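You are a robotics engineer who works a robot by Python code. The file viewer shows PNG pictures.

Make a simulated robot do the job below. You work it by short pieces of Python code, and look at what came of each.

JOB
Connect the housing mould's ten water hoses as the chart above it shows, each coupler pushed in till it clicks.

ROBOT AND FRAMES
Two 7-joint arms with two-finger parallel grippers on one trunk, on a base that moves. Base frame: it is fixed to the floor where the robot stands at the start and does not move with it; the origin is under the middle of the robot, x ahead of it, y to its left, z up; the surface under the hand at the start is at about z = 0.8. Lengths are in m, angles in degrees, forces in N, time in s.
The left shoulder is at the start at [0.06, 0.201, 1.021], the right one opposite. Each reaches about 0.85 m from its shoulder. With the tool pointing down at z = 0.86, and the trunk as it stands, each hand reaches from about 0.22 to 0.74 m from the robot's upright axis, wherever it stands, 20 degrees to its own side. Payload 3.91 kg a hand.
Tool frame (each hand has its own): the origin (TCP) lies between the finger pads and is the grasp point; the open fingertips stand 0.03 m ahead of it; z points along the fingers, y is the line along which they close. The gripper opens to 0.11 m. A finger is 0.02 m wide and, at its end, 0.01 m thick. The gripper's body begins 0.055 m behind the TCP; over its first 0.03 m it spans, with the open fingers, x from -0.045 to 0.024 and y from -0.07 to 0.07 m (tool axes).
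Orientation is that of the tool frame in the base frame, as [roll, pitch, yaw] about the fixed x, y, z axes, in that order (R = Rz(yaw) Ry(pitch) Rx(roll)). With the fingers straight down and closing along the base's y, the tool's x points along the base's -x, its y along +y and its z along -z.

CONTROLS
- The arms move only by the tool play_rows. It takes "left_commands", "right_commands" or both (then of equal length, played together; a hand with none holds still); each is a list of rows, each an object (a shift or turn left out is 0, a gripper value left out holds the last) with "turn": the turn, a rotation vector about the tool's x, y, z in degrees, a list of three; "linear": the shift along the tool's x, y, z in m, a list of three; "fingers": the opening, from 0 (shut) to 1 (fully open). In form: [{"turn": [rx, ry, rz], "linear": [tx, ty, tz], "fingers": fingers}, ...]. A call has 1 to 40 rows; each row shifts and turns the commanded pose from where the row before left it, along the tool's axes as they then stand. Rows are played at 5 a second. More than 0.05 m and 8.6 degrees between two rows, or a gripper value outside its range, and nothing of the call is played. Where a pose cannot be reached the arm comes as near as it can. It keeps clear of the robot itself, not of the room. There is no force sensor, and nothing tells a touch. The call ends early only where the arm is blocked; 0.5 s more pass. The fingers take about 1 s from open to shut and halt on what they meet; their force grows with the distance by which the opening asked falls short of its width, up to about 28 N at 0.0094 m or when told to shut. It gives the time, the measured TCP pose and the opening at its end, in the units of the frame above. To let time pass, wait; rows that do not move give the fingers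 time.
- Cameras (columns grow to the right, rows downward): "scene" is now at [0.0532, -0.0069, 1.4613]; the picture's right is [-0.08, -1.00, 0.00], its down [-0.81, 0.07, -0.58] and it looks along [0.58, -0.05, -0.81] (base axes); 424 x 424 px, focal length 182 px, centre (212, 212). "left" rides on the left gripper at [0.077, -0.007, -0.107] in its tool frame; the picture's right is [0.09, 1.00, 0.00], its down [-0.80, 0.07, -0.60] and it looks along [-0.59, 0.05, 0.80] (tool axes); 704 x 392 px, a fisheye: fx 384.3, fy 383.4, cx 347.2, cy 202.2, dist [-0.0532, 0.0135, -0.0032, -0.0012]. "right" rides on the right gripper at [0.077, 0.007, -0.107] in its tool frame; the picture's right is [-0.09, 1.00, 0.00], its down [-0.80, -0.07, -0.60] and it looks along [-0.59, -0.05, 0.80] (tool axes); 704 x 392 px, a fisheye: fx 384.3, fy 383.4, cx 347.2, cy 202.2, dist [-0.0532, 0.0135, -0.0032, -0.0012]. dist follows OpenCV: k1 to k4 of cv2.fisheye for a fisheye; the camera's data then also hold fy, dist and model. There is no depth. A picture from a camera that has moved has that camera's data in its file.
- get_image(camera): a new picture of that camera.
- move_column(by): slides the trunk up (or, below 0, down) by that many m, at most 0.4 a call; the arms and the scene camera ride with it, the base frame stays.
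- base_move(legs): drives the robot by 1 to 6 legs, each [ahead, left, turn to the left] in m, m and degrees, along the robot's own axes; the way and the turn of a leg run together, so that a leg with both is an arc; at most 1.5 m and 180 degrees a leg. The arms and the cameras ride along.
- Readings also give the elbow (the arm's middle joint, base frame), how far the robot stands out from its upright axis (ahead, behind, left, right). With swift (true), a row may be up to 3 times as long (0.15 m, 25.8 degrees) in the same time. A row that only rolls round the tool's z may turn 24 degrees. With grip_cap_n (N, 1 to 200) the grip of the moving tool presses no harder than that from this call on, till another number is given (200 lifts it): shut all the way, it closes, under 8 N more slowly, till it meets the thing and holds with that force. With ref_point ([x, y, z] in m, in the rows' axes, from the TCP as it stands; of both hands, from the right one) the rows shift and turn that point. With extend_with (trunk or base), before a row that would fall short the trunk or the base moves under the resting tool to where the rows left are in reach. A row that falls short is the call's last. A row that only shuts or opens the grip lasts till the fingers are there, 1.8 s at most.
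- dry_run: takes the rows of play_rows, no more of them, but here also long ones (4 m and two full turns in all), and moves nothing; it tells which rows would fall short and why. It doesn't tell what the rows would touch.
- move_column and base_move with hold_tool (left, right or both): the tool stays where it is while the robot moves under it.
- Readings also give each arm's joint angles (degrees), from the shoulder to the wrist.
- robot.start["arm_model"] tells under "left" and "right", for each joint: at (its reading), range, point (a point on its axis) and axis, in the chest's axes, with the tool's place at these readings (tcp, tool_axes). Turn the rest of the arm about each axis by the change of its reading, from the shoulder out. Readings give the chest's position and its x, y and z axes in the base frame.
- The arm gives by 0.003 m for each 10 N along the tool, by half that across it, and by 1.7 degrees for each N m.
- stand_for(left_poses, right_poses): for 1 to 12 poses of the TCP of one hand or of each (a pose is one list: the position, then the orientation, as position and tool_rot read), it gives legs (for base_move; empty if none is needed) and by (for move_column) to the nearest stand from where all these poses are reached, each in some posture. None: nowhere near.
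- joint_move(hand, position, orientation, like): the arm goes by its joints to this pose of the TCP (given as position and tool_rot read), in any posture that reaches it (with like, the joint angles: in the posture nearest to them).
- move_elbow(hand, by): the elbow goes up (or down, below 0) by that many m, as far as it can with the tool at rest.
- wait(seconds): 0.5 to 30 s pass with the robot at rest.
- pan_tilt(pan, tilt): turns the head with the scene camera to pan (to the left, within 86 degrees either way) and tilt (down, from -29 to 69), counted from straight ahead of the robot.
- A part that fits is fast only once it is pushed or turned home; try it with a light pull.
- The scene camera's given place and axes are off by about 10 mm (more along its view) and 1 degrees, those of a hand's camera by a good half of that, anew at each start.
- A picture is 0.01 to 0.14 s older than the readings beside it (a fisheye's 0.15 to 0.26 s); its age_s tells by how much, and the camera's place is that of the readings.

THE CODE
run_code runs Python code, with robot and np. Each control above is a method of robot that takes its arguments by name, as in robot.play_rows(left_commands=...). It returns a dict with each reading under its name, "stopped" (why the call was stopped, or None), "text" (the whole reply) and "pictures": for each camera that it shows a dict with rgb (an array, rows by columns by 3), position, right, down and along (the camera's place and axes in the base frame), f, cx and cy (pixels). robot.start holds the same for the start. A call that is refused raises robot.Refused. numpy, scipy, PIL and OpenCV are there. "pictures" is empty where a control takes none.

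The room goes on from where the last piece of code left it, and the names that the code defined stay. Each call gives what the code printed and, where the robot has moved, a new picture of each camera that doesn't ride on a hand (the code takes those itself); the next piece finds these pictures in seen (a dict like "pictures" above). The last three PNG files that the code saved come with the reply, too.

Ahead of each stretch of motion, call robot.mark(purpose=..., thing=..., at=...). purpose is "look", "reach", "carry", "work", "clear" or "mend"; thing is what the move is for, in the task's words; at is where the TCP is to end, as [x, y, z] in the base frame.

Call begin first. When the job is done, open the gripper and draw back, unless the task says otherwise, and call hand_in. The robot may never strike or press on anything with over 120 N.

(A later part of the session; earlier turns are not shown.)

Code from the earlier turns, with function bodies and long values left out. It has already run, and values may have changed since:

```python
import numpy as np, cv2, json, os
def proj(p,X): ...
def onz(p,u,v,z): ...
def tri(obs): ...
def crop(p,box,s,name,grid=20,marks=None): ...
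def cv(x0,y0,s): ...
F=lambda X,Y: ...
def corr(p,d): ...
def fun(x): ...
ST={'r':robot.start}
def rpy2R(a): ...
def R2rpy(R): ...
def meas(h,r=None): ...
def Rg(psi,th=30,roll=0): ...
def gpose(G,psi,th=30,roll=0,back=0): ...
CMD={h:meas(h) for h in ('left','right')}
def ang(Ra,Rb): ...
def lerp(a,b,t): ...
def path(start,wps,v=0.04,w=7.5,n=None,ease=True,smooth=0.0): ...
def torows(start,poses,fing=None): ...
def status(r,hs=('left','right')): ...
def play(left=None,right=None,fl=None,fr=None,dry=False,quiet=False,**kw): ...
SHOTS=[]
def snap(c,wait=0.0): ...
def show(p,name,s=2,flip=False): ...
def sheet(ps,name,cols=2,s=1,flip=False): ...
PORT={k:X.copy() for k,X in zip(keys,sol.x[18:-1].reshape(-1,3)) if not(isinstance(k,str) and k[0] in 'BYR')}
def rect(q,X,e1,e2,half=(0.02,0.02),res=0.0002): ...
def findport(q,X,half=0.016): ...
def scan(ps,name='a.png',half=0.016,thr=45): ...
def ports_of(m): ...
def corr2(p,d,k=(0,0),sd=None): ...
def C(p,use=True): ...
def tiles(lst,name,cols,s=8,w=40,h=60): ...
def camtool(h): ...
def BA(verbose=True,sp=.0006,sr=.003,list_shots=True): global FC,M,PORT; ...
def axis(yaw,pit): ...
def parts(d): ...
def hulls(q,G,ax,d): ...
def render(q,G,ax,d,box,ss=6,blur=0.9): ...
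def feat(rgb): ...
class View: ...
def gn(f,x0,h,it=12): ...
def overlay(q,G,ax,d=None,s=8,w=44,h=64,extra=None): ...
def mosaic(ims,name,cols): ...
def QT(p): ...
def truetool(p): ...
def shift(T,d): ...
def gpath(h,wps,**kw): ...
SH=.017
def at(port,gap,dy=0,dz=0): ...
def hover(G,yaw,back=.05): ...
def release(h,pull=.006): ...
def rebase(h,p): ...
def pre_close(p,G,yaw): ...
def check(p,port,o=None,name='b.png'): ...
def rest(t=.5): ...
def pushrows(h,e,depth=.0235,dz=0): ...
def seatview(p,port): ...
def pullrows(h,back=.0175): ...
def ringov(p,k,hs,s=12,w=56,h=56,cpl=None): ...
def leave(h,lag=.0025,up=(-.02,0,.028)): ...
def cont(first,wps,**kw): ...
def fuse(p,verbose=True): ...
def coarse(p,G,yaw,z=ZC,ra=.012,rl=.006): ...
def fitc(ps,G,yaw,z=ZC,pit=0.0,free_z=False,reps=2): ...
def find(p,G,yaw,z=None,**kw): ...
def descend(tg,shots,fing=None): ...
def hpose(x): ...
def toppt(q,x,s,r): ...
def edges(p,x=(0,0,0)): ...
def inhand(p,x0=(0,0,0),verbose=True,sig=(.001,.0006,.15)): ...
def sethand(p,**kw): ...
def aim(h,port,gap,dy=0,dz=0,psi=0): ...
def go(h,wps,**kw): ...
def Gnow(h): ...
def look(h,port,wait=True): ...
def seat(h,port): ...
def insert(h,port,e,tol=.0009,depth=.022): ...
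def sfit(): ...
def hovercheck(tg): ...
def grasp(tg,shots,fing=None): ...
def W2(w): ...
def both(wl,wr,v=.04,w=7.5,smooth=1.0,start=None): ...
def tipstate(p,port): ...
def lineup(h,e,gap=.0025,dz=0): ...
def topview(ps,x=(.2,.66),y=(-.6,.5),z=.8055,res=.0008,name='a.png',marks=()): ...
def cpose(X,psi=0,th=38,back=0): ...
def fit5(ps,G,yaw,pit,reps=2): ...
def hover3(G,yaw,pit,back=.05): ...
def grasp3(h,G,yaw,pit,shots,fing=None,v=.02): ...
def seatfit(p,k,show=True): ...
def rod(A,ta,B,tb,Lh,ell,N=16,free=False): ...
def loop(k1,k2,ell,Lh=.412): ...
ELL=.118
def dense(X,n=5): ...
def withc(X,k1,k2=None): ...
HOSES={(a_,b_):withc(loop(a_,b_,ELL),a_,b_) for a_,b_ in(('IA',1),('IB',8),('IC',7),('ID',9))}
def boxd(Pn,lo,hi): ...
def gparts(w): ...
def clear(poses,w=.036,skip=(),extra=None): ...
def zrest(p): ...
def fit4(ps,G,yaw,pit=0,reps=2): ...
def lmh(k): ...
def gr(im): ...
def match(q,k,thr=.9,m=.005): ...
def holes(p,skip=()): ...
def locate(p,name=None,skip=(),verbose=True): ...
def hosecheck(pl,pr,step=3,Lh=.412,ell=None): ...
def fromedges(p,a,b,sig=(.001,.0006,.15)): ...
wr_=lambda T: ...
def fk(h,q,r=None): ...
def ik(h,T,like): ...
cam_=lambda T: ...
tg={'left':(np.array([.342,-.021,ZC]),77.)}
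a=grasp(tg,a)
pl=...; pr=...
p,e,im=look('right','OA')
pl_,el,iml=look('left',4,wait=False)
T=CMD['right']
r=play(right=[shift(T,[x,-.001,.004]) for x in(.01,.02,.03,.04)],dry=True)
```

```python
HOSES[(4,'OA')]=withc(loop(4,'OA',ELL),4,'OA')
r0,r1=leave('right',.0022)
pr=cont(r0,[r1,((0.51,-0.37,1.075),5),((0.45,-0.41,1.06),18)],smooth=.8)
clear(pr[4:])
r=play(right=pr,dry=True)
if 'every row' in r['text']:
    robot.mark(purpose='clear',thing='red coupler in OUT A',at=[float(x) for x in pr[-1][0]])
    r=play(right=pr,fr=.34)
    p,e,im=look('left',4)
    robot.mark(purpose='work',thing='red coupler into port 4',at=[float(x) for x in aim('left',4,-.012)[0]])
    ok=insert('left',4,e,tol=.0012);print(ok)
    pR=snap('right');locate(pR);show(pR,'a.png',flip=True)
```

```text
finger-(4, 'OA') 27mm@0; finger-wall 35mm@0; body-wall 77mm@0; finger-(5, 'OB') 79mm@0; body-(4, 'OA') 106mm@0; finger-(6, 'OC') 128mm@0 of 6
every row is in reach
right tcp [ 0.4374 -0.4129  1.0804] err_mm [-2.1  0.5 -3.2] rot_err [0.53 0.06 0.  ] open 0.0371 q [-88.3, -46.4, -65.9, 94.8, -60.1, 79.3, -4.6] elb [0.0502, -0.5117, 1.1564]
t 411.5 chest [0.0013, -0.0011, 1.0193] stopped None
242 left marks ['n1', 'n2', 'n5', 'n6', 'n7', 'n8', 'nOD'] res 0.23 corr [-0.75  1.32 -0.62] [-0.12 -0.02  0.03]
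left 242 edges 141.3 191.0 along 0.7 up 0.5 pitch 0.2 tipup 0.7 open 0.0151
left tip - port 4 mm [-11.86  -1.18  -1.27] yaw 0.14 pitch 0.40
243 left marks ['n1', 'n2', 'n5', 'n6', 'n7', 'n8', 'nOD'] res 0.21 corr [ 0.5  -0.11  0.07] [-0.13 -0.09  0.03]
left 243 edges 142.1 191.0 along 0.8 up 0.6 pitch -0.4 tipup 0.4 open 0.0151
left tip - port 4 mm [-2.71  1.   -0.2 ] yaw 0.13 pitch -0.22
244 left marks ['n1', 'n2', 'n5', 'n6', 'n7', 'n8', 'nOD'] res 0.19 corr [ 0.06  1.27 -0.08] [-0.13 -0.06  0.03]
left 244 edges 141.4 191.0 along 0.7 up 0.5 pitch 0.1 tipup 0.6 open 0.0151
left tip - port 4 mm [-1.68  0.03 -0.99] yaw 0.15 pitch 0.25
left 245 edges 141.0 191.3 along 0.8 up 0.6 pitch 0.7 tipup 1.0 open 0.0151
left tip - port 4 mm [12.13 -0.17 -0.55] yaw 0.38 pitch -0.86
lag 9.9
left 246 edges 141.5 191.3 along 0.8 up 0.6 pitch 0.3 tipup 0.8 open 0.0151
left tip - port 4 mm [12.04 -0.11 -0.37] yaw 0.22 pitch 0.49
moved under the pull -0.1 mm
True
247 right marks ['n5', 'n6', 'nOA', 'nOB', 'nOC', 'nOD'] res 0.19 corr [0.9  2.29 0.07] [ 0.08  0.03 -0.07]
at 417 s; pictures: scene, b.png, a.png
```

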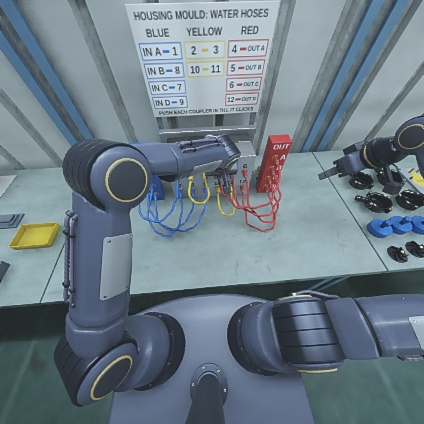

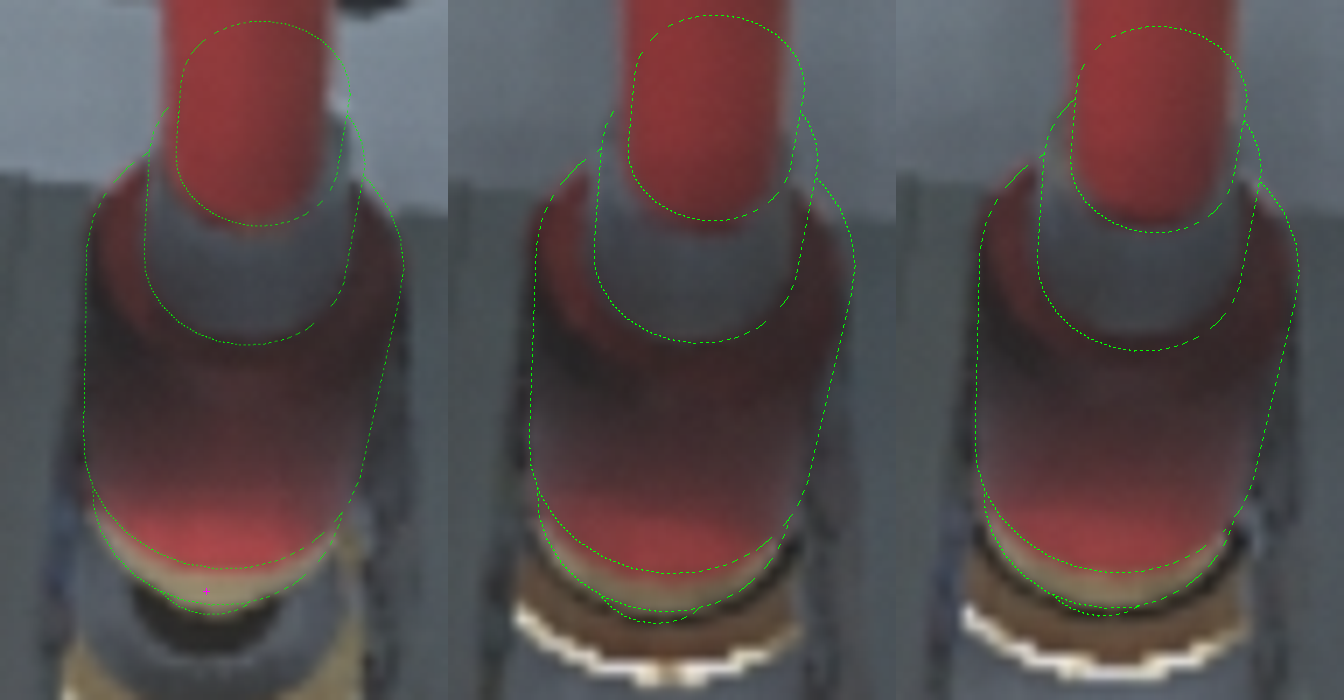

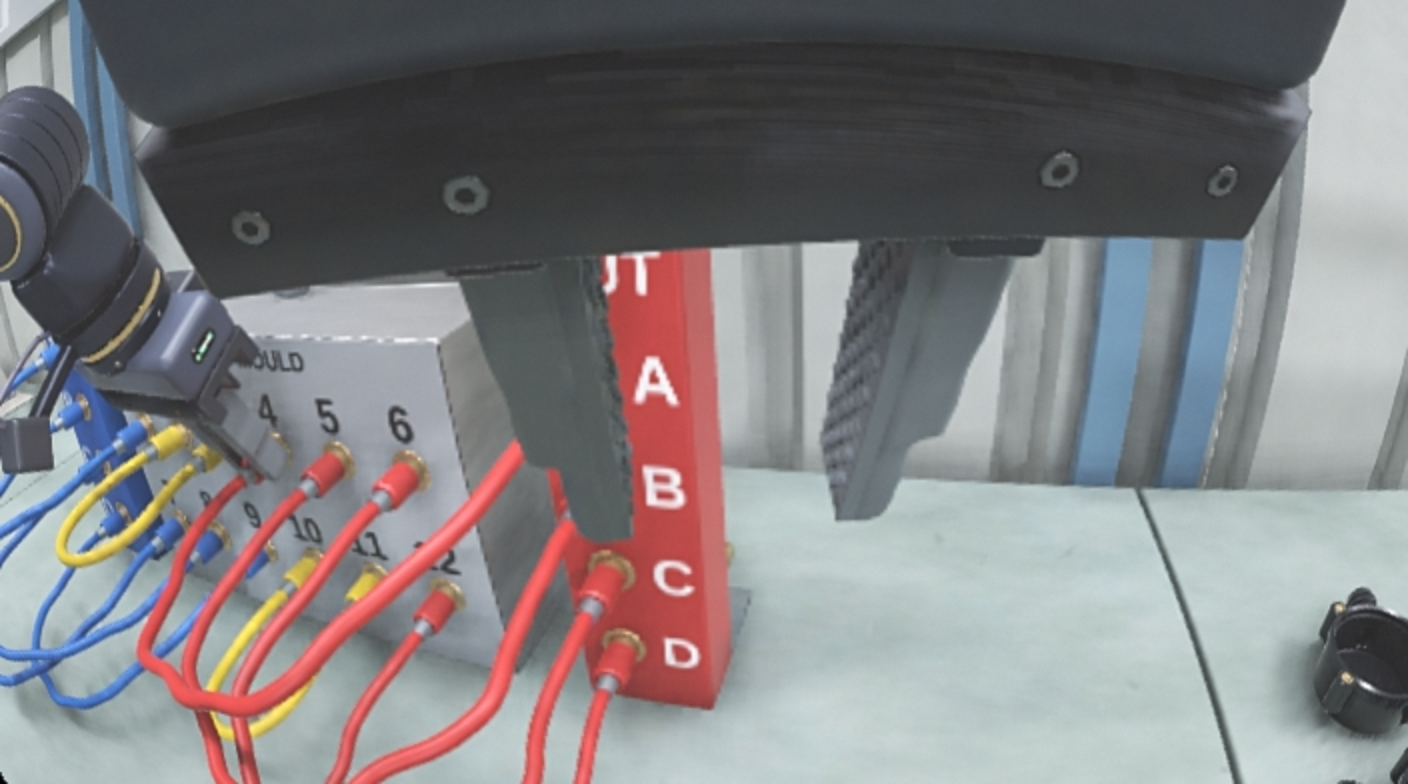

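```python
r0,r1=leave('left',.0022)
pl=cont(r0,[r1,((0.51,-0.075,1.03),0),((0.44,-0.055,1.05),0)],smooth=.8)
clear(pl[4:]);r=play(left=pl,dry=True)
if 'every row' in r['text']:
    robot.mark(purpose='clear',thing='red coupler in port 4',at=[float(x) for x in pl[-1][0]])
    r=play(left=pl,right=[CMD['right']],fl=[.3]*6+[1.0],fr=1.0)
    rest();pL=snap('left');pR=snap('right');locate(pL);locate(pR);sc=snap('scene')
    show(pL,'a.png',flip=True);show(pR,'b.png',flip=True);crop(sc,(115,0,305,245),5,'c.png',grid=0)
```

```text
finger-(2, 3) 37mm@0; finger-(4, 'OA') 38mm@0; finger-wall 42mm@0; finger-(5, 'OB') 45mm@0; finger-(6, 'OC') 86mm@0; body-wall 87mm@0 of 5
every row is in reach
left tcp [ 0.4282 -0.054   1.0697] err_mm [-0.8  1.  -3.9] rot_err [-0.09 -0.2  -0.05] open 0.1101 q [-49.0, 26.8, 1.6, 97.3, -43.7, 58.0, 69.7] elb [0.1607, 0.1958, 1.3417]
right tcp [ 0.4397 -0.4125  1.0814] err_mm [ 0.2  0.9 -2.2] rot_err [0.52 0.38 0.25] open 0.1095 q [-89.0, -46.7, -65.9, 94.2, -60.4, 80.1, -4.7] elb [0.056, -0.5123, 1.1553]
t 419.6 chest [0.0016, -0.0007, 1.0193] stopped None
248 left marks ['n2', 'n5', 'n8', 'n12', 'nOB', 'nOC', 'nOD'] res 0.17 corr [ 0.53  0.66 -0.76] [-0.1  -0.04  0.16]
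249 right marks ['nOA', 'nOB', 'nOC', 'nOD'] res 0.19 corr [0.   1.49 0.38] [ 0.14 -0.03  0.09]
at 420 s; pictures: scene, a.png, b.png, c.png
```

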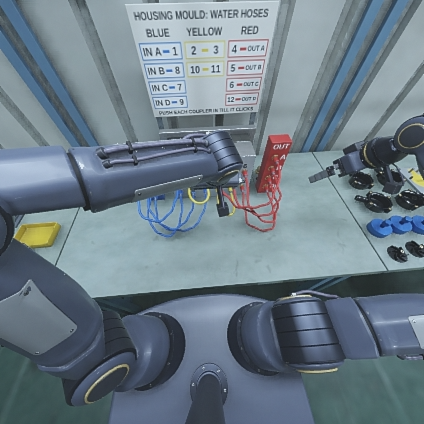

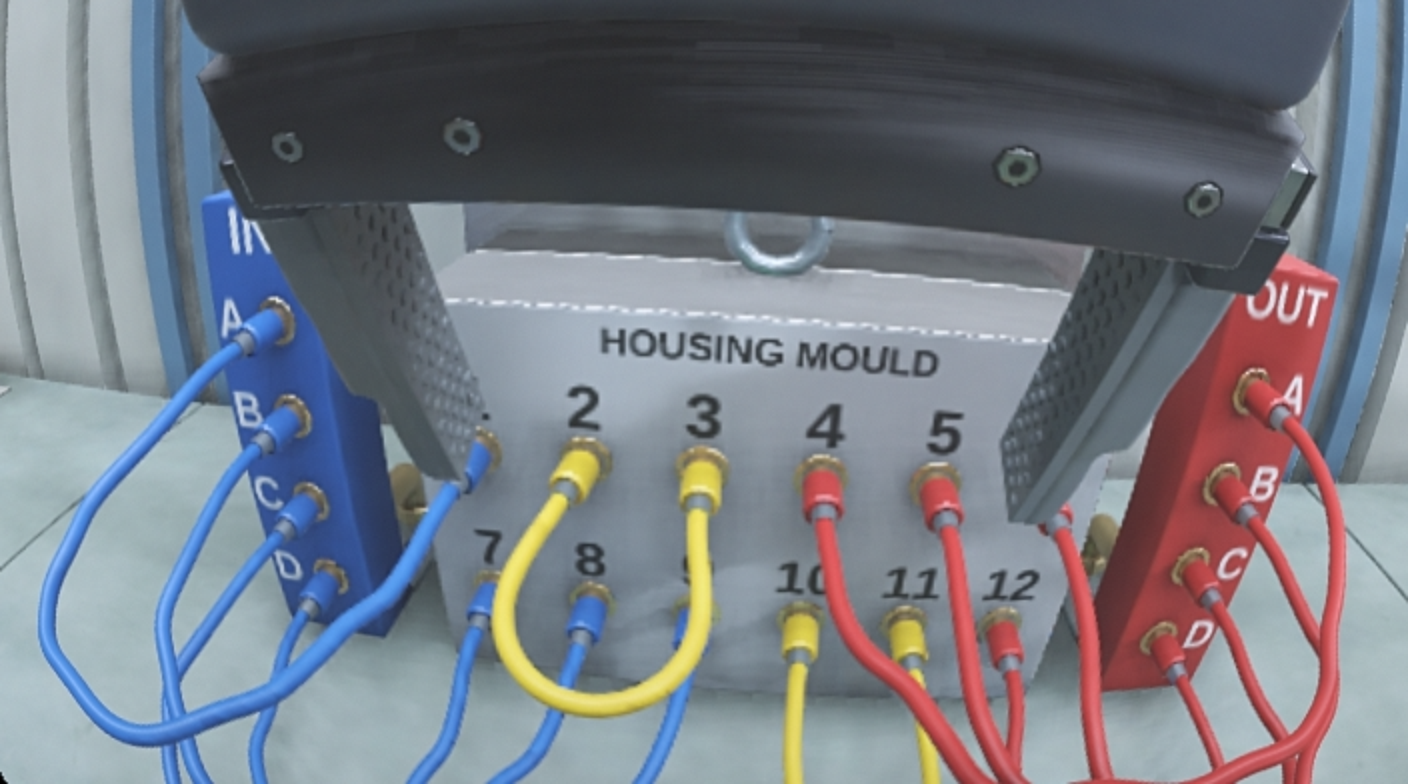

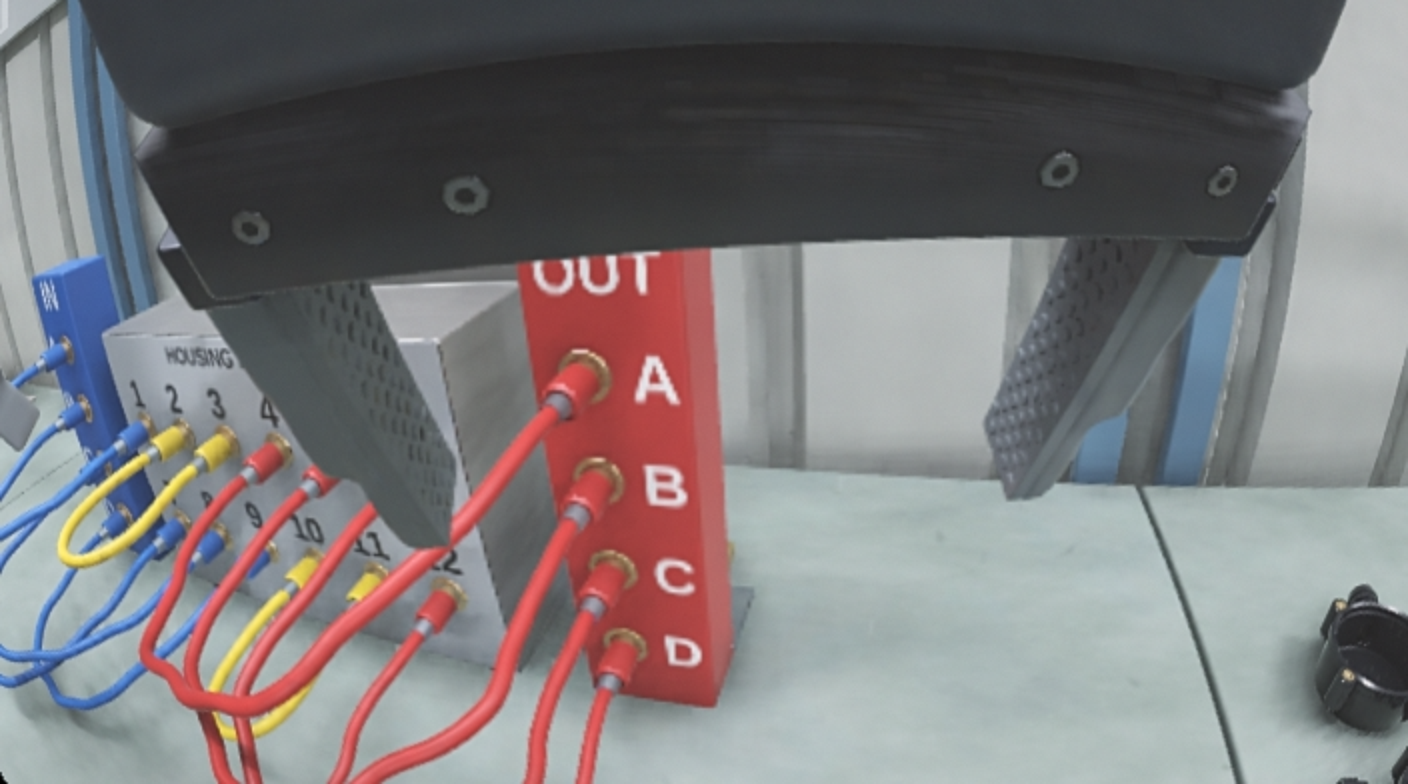

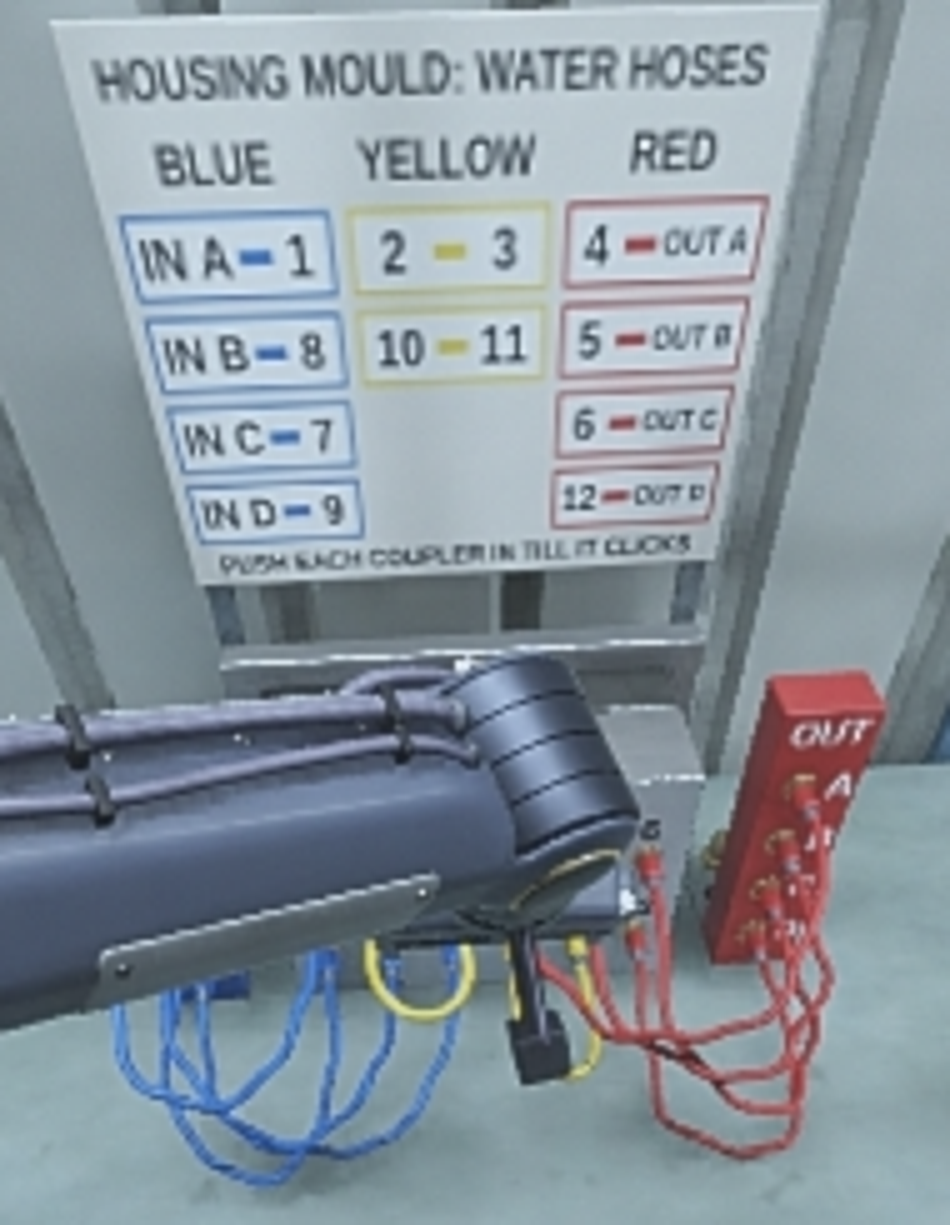

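```python
rest(3);pL=snap('left');pR=snap('right');locate(pL);locate(pR)
locate(SHOTS[246],skip=[4])
src={k:pL for k in PORT};src.update({1:SHOTS[246],6:SHOTS[246],7:SHOTS[246],9:SHOTS[246]})
ims=[]
for k in ['IA','IB','IC','ID',1,2,3,4,5,6,7,8,9,10,11,12,'OA','OB','OC','OD']:
    seatfit(src[k],k);q=C(src[k]);n=44 if src[k] is pL else 66
    im=overlay(q,PORT[k]-[SH,0,0],np.array([1.,0,0]),w=n,h=n,s=7);im=cv2.resize(im,(300,300),interpolation=cv2.INTER_AREA).copy();cv2.putText(im,str(k),(5,25),0,.8,(255,0,255),2);ims.append(im)
mosaic(ims,'a.png',5)
for k in ['OA','OB','OC','OD',4,3,2,1,12]: seatfit(pR,k)
print('change since release',np.abs(pL['rgb'].astype(float)-SHOTS[248]['rgb']).mean())
```

```text
251 left marks ['n2', 'n5', 'n8', 'n12', 'nOB', 'nOC', 'nOD'] res 0.18 corr [ 0.59  0.69 -0.82] [-0.1  -0.04  0.17]
252 right marks ['nOA', 'nOB', 'nOC', 'nOD'] res 0.19 corr [-0.02  1.51  0.36] [ 0.14 -0.03  0.09]
246 left marks ['n1', 'n2', 'n5', 'n6', 'n7', 'nOD'] res 0.19 corr [-0.66  1.89 -0.7 ] [-0.05 -0.03  0.05]
IA shot 251 depth past nominal 0.6 mm, yaw -0.1 pitch 1.5
IB shot 251 depth past nominal 0.4 mm, yaw 0.1 pitch 1.5
IC shot 251 depth past nominal -0.3 mm, yaw 0.2 pitch -1.2
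ID shot 251 depth past nominal -1.3 mm, yaw 2.3 pitch -1.1
1 shot 246 depth past nominal 1.0 mm, yaw -2.3 pitch 1.4
2 shot 251 depth past nominal 3.0 mm, yaw -6.9 pitch 2.0
3 shot 251 depth past nominal 3.6 mm, yaw 2.7 pitch 4.5
4 shot 251 depth past nominal 2.1 mm, yaw 1.0 pitch 2.6
5 shot 251 depth past nominal 1.9 mm, yaw 0.8 pitch 3.6
6 shot 246 depth past nominal 2.0 mm, yaw 2.4 pitch 3.0
7 shot 246 depth past nominal 0.9 mm, yaw -0.8 pitch 2.1
8 shot 251 depth past nominal 1.4 mm, yaw -0.9 pitch 3.8
9 shot 246 depth past nominal 1.1 mm, yaw -0.9 pitch 2.3
10 shot 251 depth past nominal 2.4 mm, yaw -2.0 pitch 3.5
11 shot 251 depth past nominal 2.9 mm, yaw 4.7 pitch 7.8
12 shot 251 depth past nominal 1.3 mm, yaw 0.2 pitch 5.6
OA shot 251 depth past nominal 0.8 mm, yaw 0.0 pitch 1.0
OB shot 251 depth past nominal 0.5 mm, yaw 0.2 pitch 2.1
OC shot 251 depth past nominal -0.2 mm, yaw -0.9 pitch -0.1
OD shot 251 depth past nominal -0.8 mm, yaw 0.2 pitch -0.1
OA shot 252 depth past nominal 3.3 mm, yaw -3.0 pitch 3.1
OB shot 252 depth past nominal 2.0 mm, yaw -1.2 pitch 3.2
OC shot 252 depth past nominal 0.7 mm, yaw -0.5 pitch 1.4
OD shot 252 depth past nominal 0.1 mm, yaw 1.2 pitch 1.6
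4 shot 252 depth past nominal -0.1 mm, yaw -1.6 pitch 0.3
3 shot 252 depth past nominal 1.3 mm, yaw -3.9 pitch 1.5
2 shot 252 depth past nominal 0.3 mm, yaw -13.7 pitch -0.3
1 shot 252 depth past nominal -2.1 mm, yaw -1.4 pitch -9.6
12 shot 252 depth past nominal 0.3 mm, yaw -3.8 pitch 4.4
change since release 1.357322829700062
at 423 s; pictures: scene, a.png
```

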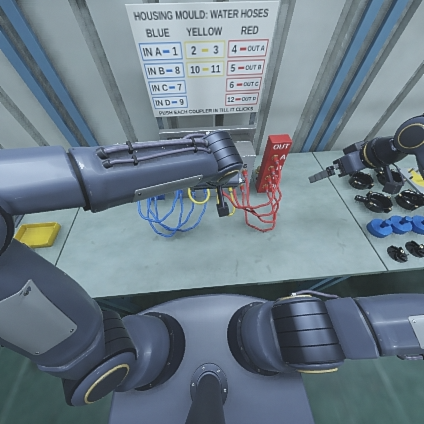

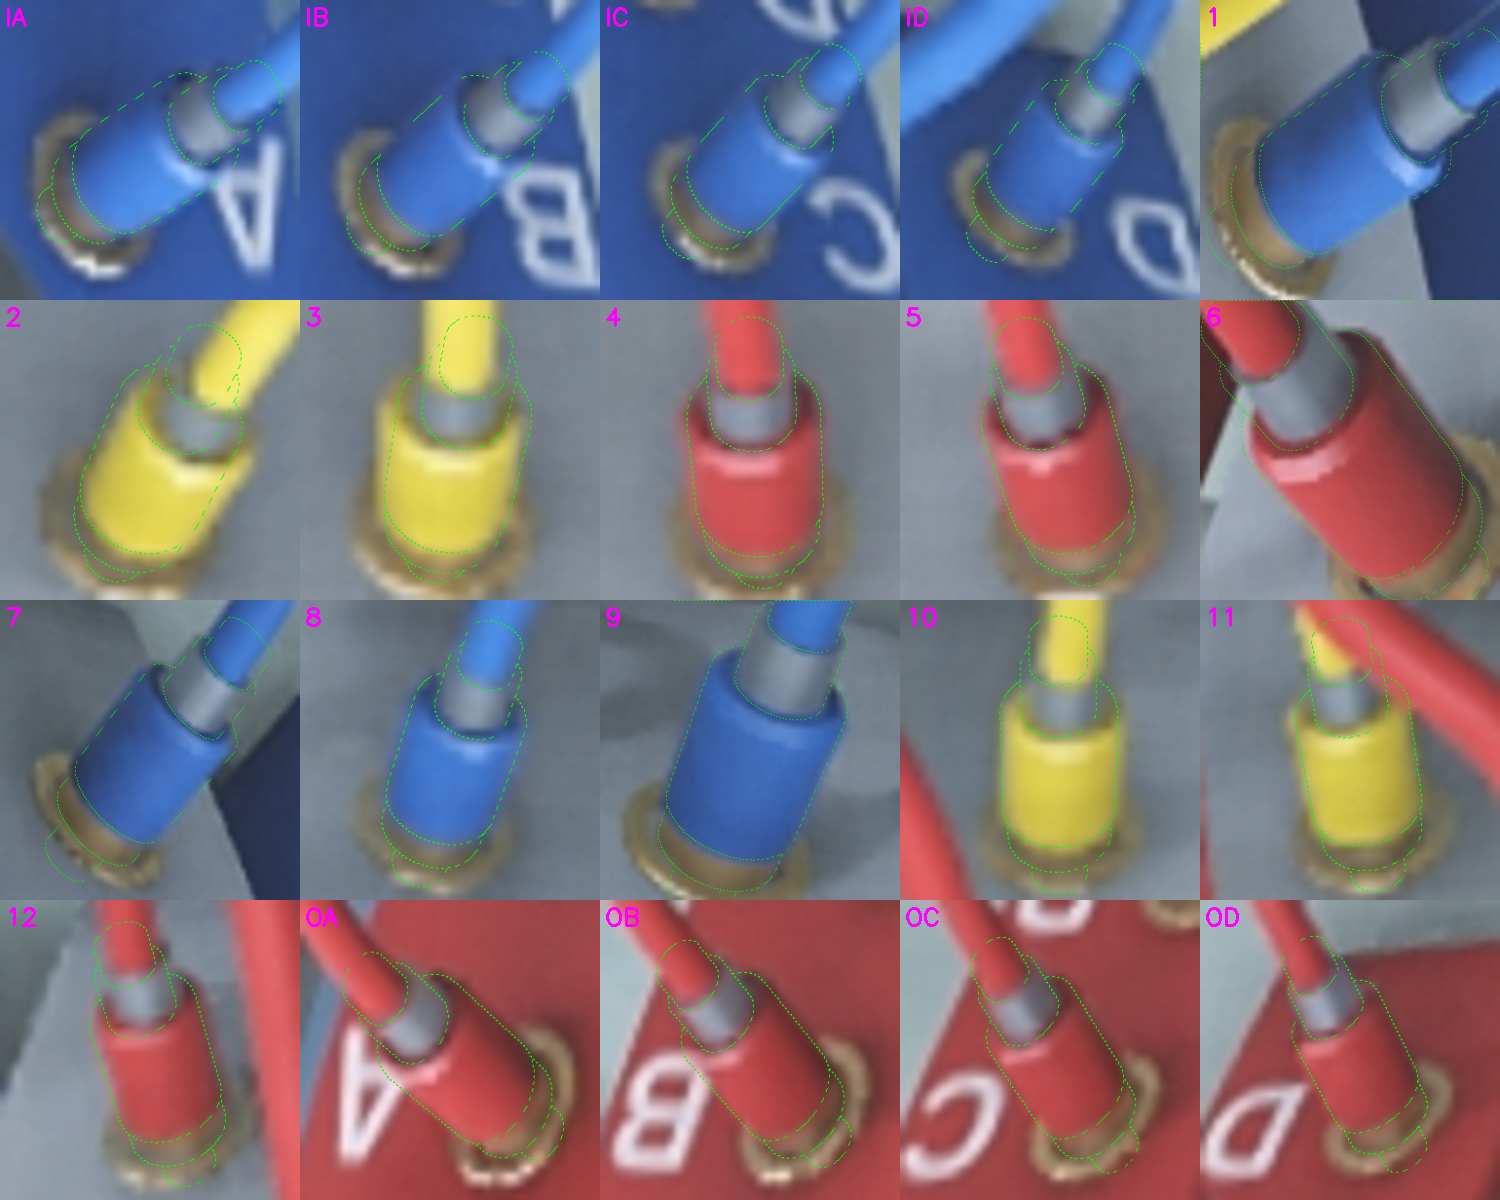

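```python
ims=[]
for i,ks in ((246,(1,2,3)),(222,(2,3,10)),(165,(9,10,11))):
    locate(SHOTS[i],skip=[4,5,12],verbose=False);q=C(SHOTS[i])
    for k in ks:
        u=proj(q,PORT[k]-[.008,0,0]);im=cv2.getRectSubPix(q['rgb'],(56,56),(float(u[0]),float(u[1])))[::-1,::-1]
        im=cv2.resize(im,(448,448),interpolation=cv2.INTER_LANCZOS4).copy();cv2.putText(im,f'{k} ({i})',(5,25),0,.8,(255,0,255),2);ims.append(im)
        seatfit(SHOTS[i],k)
mosaic(ims,'a.png',3)
```

```text
1 shot 246 depth past nominal 1.0 mm, yaw -2.3 pitch 1.4
2 shot 246 depth past nominal 1.5 mm, yaw -8.0 pitch 1.0
3 shot 246 depth past nominal 3.3 mm, yaw 0.3 pitch 4.7
2 shot 222 depth past nominal 1.7 mm, yaw -9.9 pitch 1.1
3 shot 222 depth past nominal 1.9 mm, yaw 0.4 pitch 2.9
10 shot 222 depth past nominal 1.2 mm, yaw -2.8 pitch 2.3
9 shot 165 depth past nominal 1.1 mm, yaw -2.0 pitch 1.0
10 shot 165 depth past nominal 2.0 mm, yaw -5.1 pitch 2.0
11 shot 165 depth past nominal 2.8 mm, yaw 0.0 pitch 5.7
at 423 s; pictures: a.png
```

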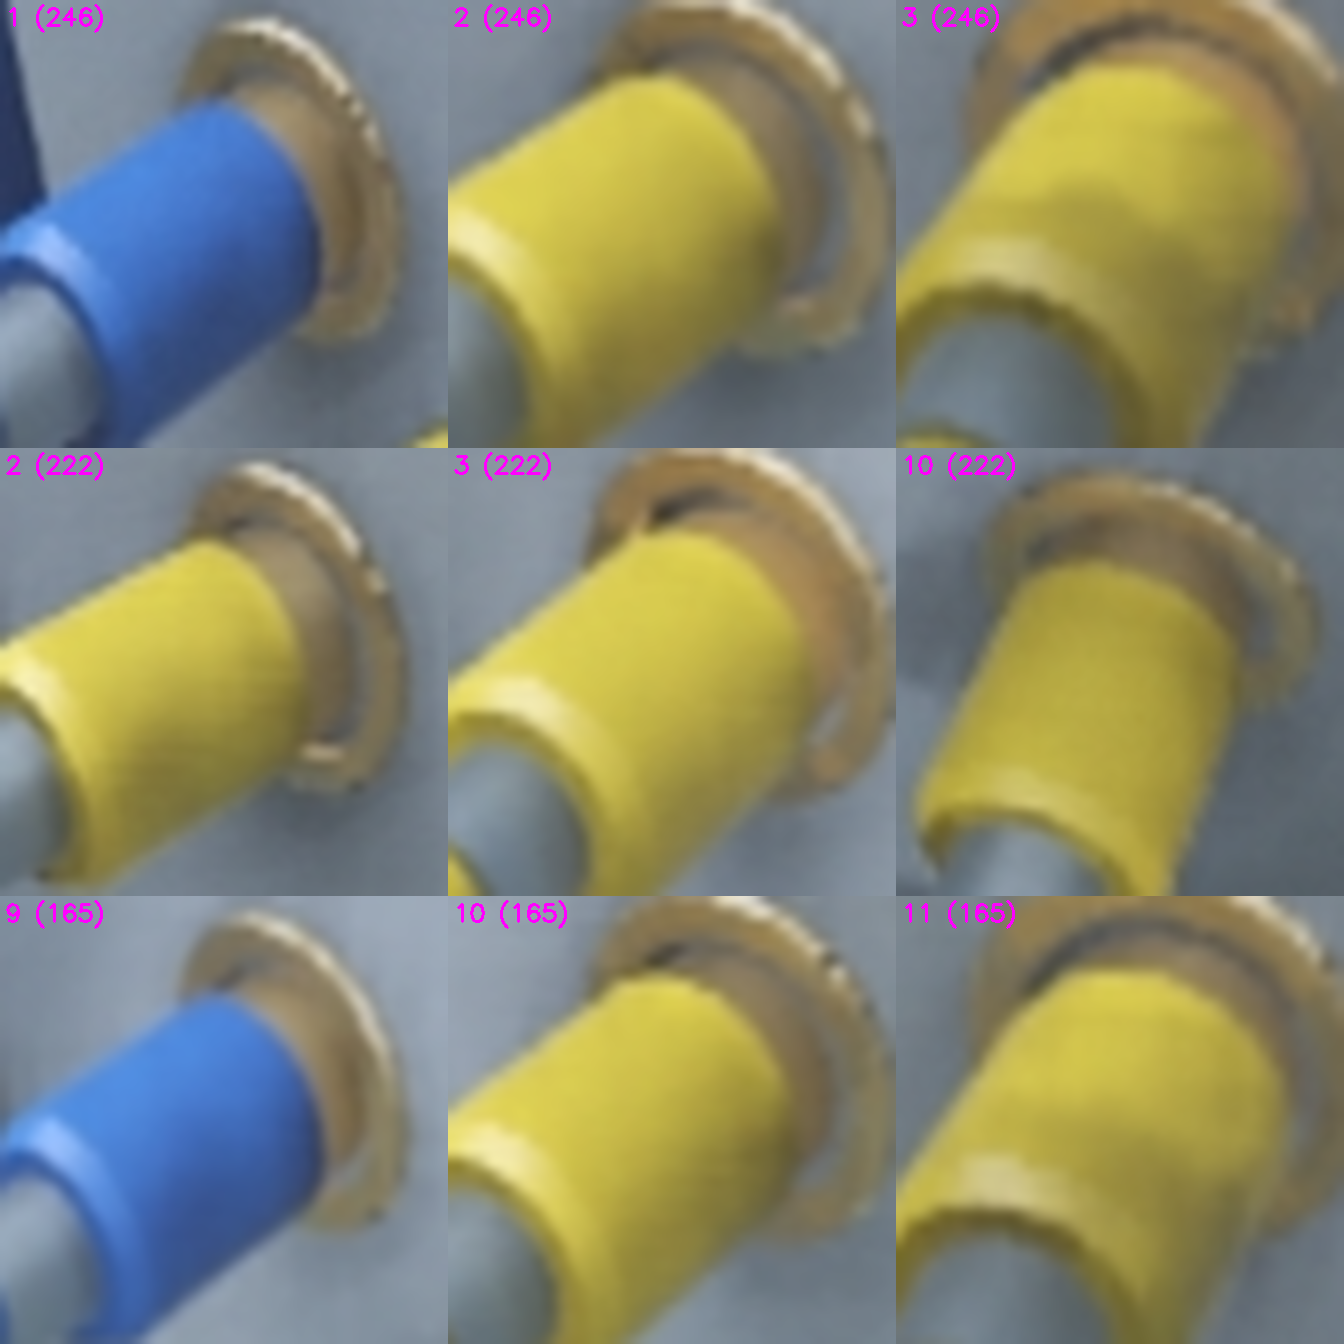

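Request:
hand_in()

```text
Handed in.
```

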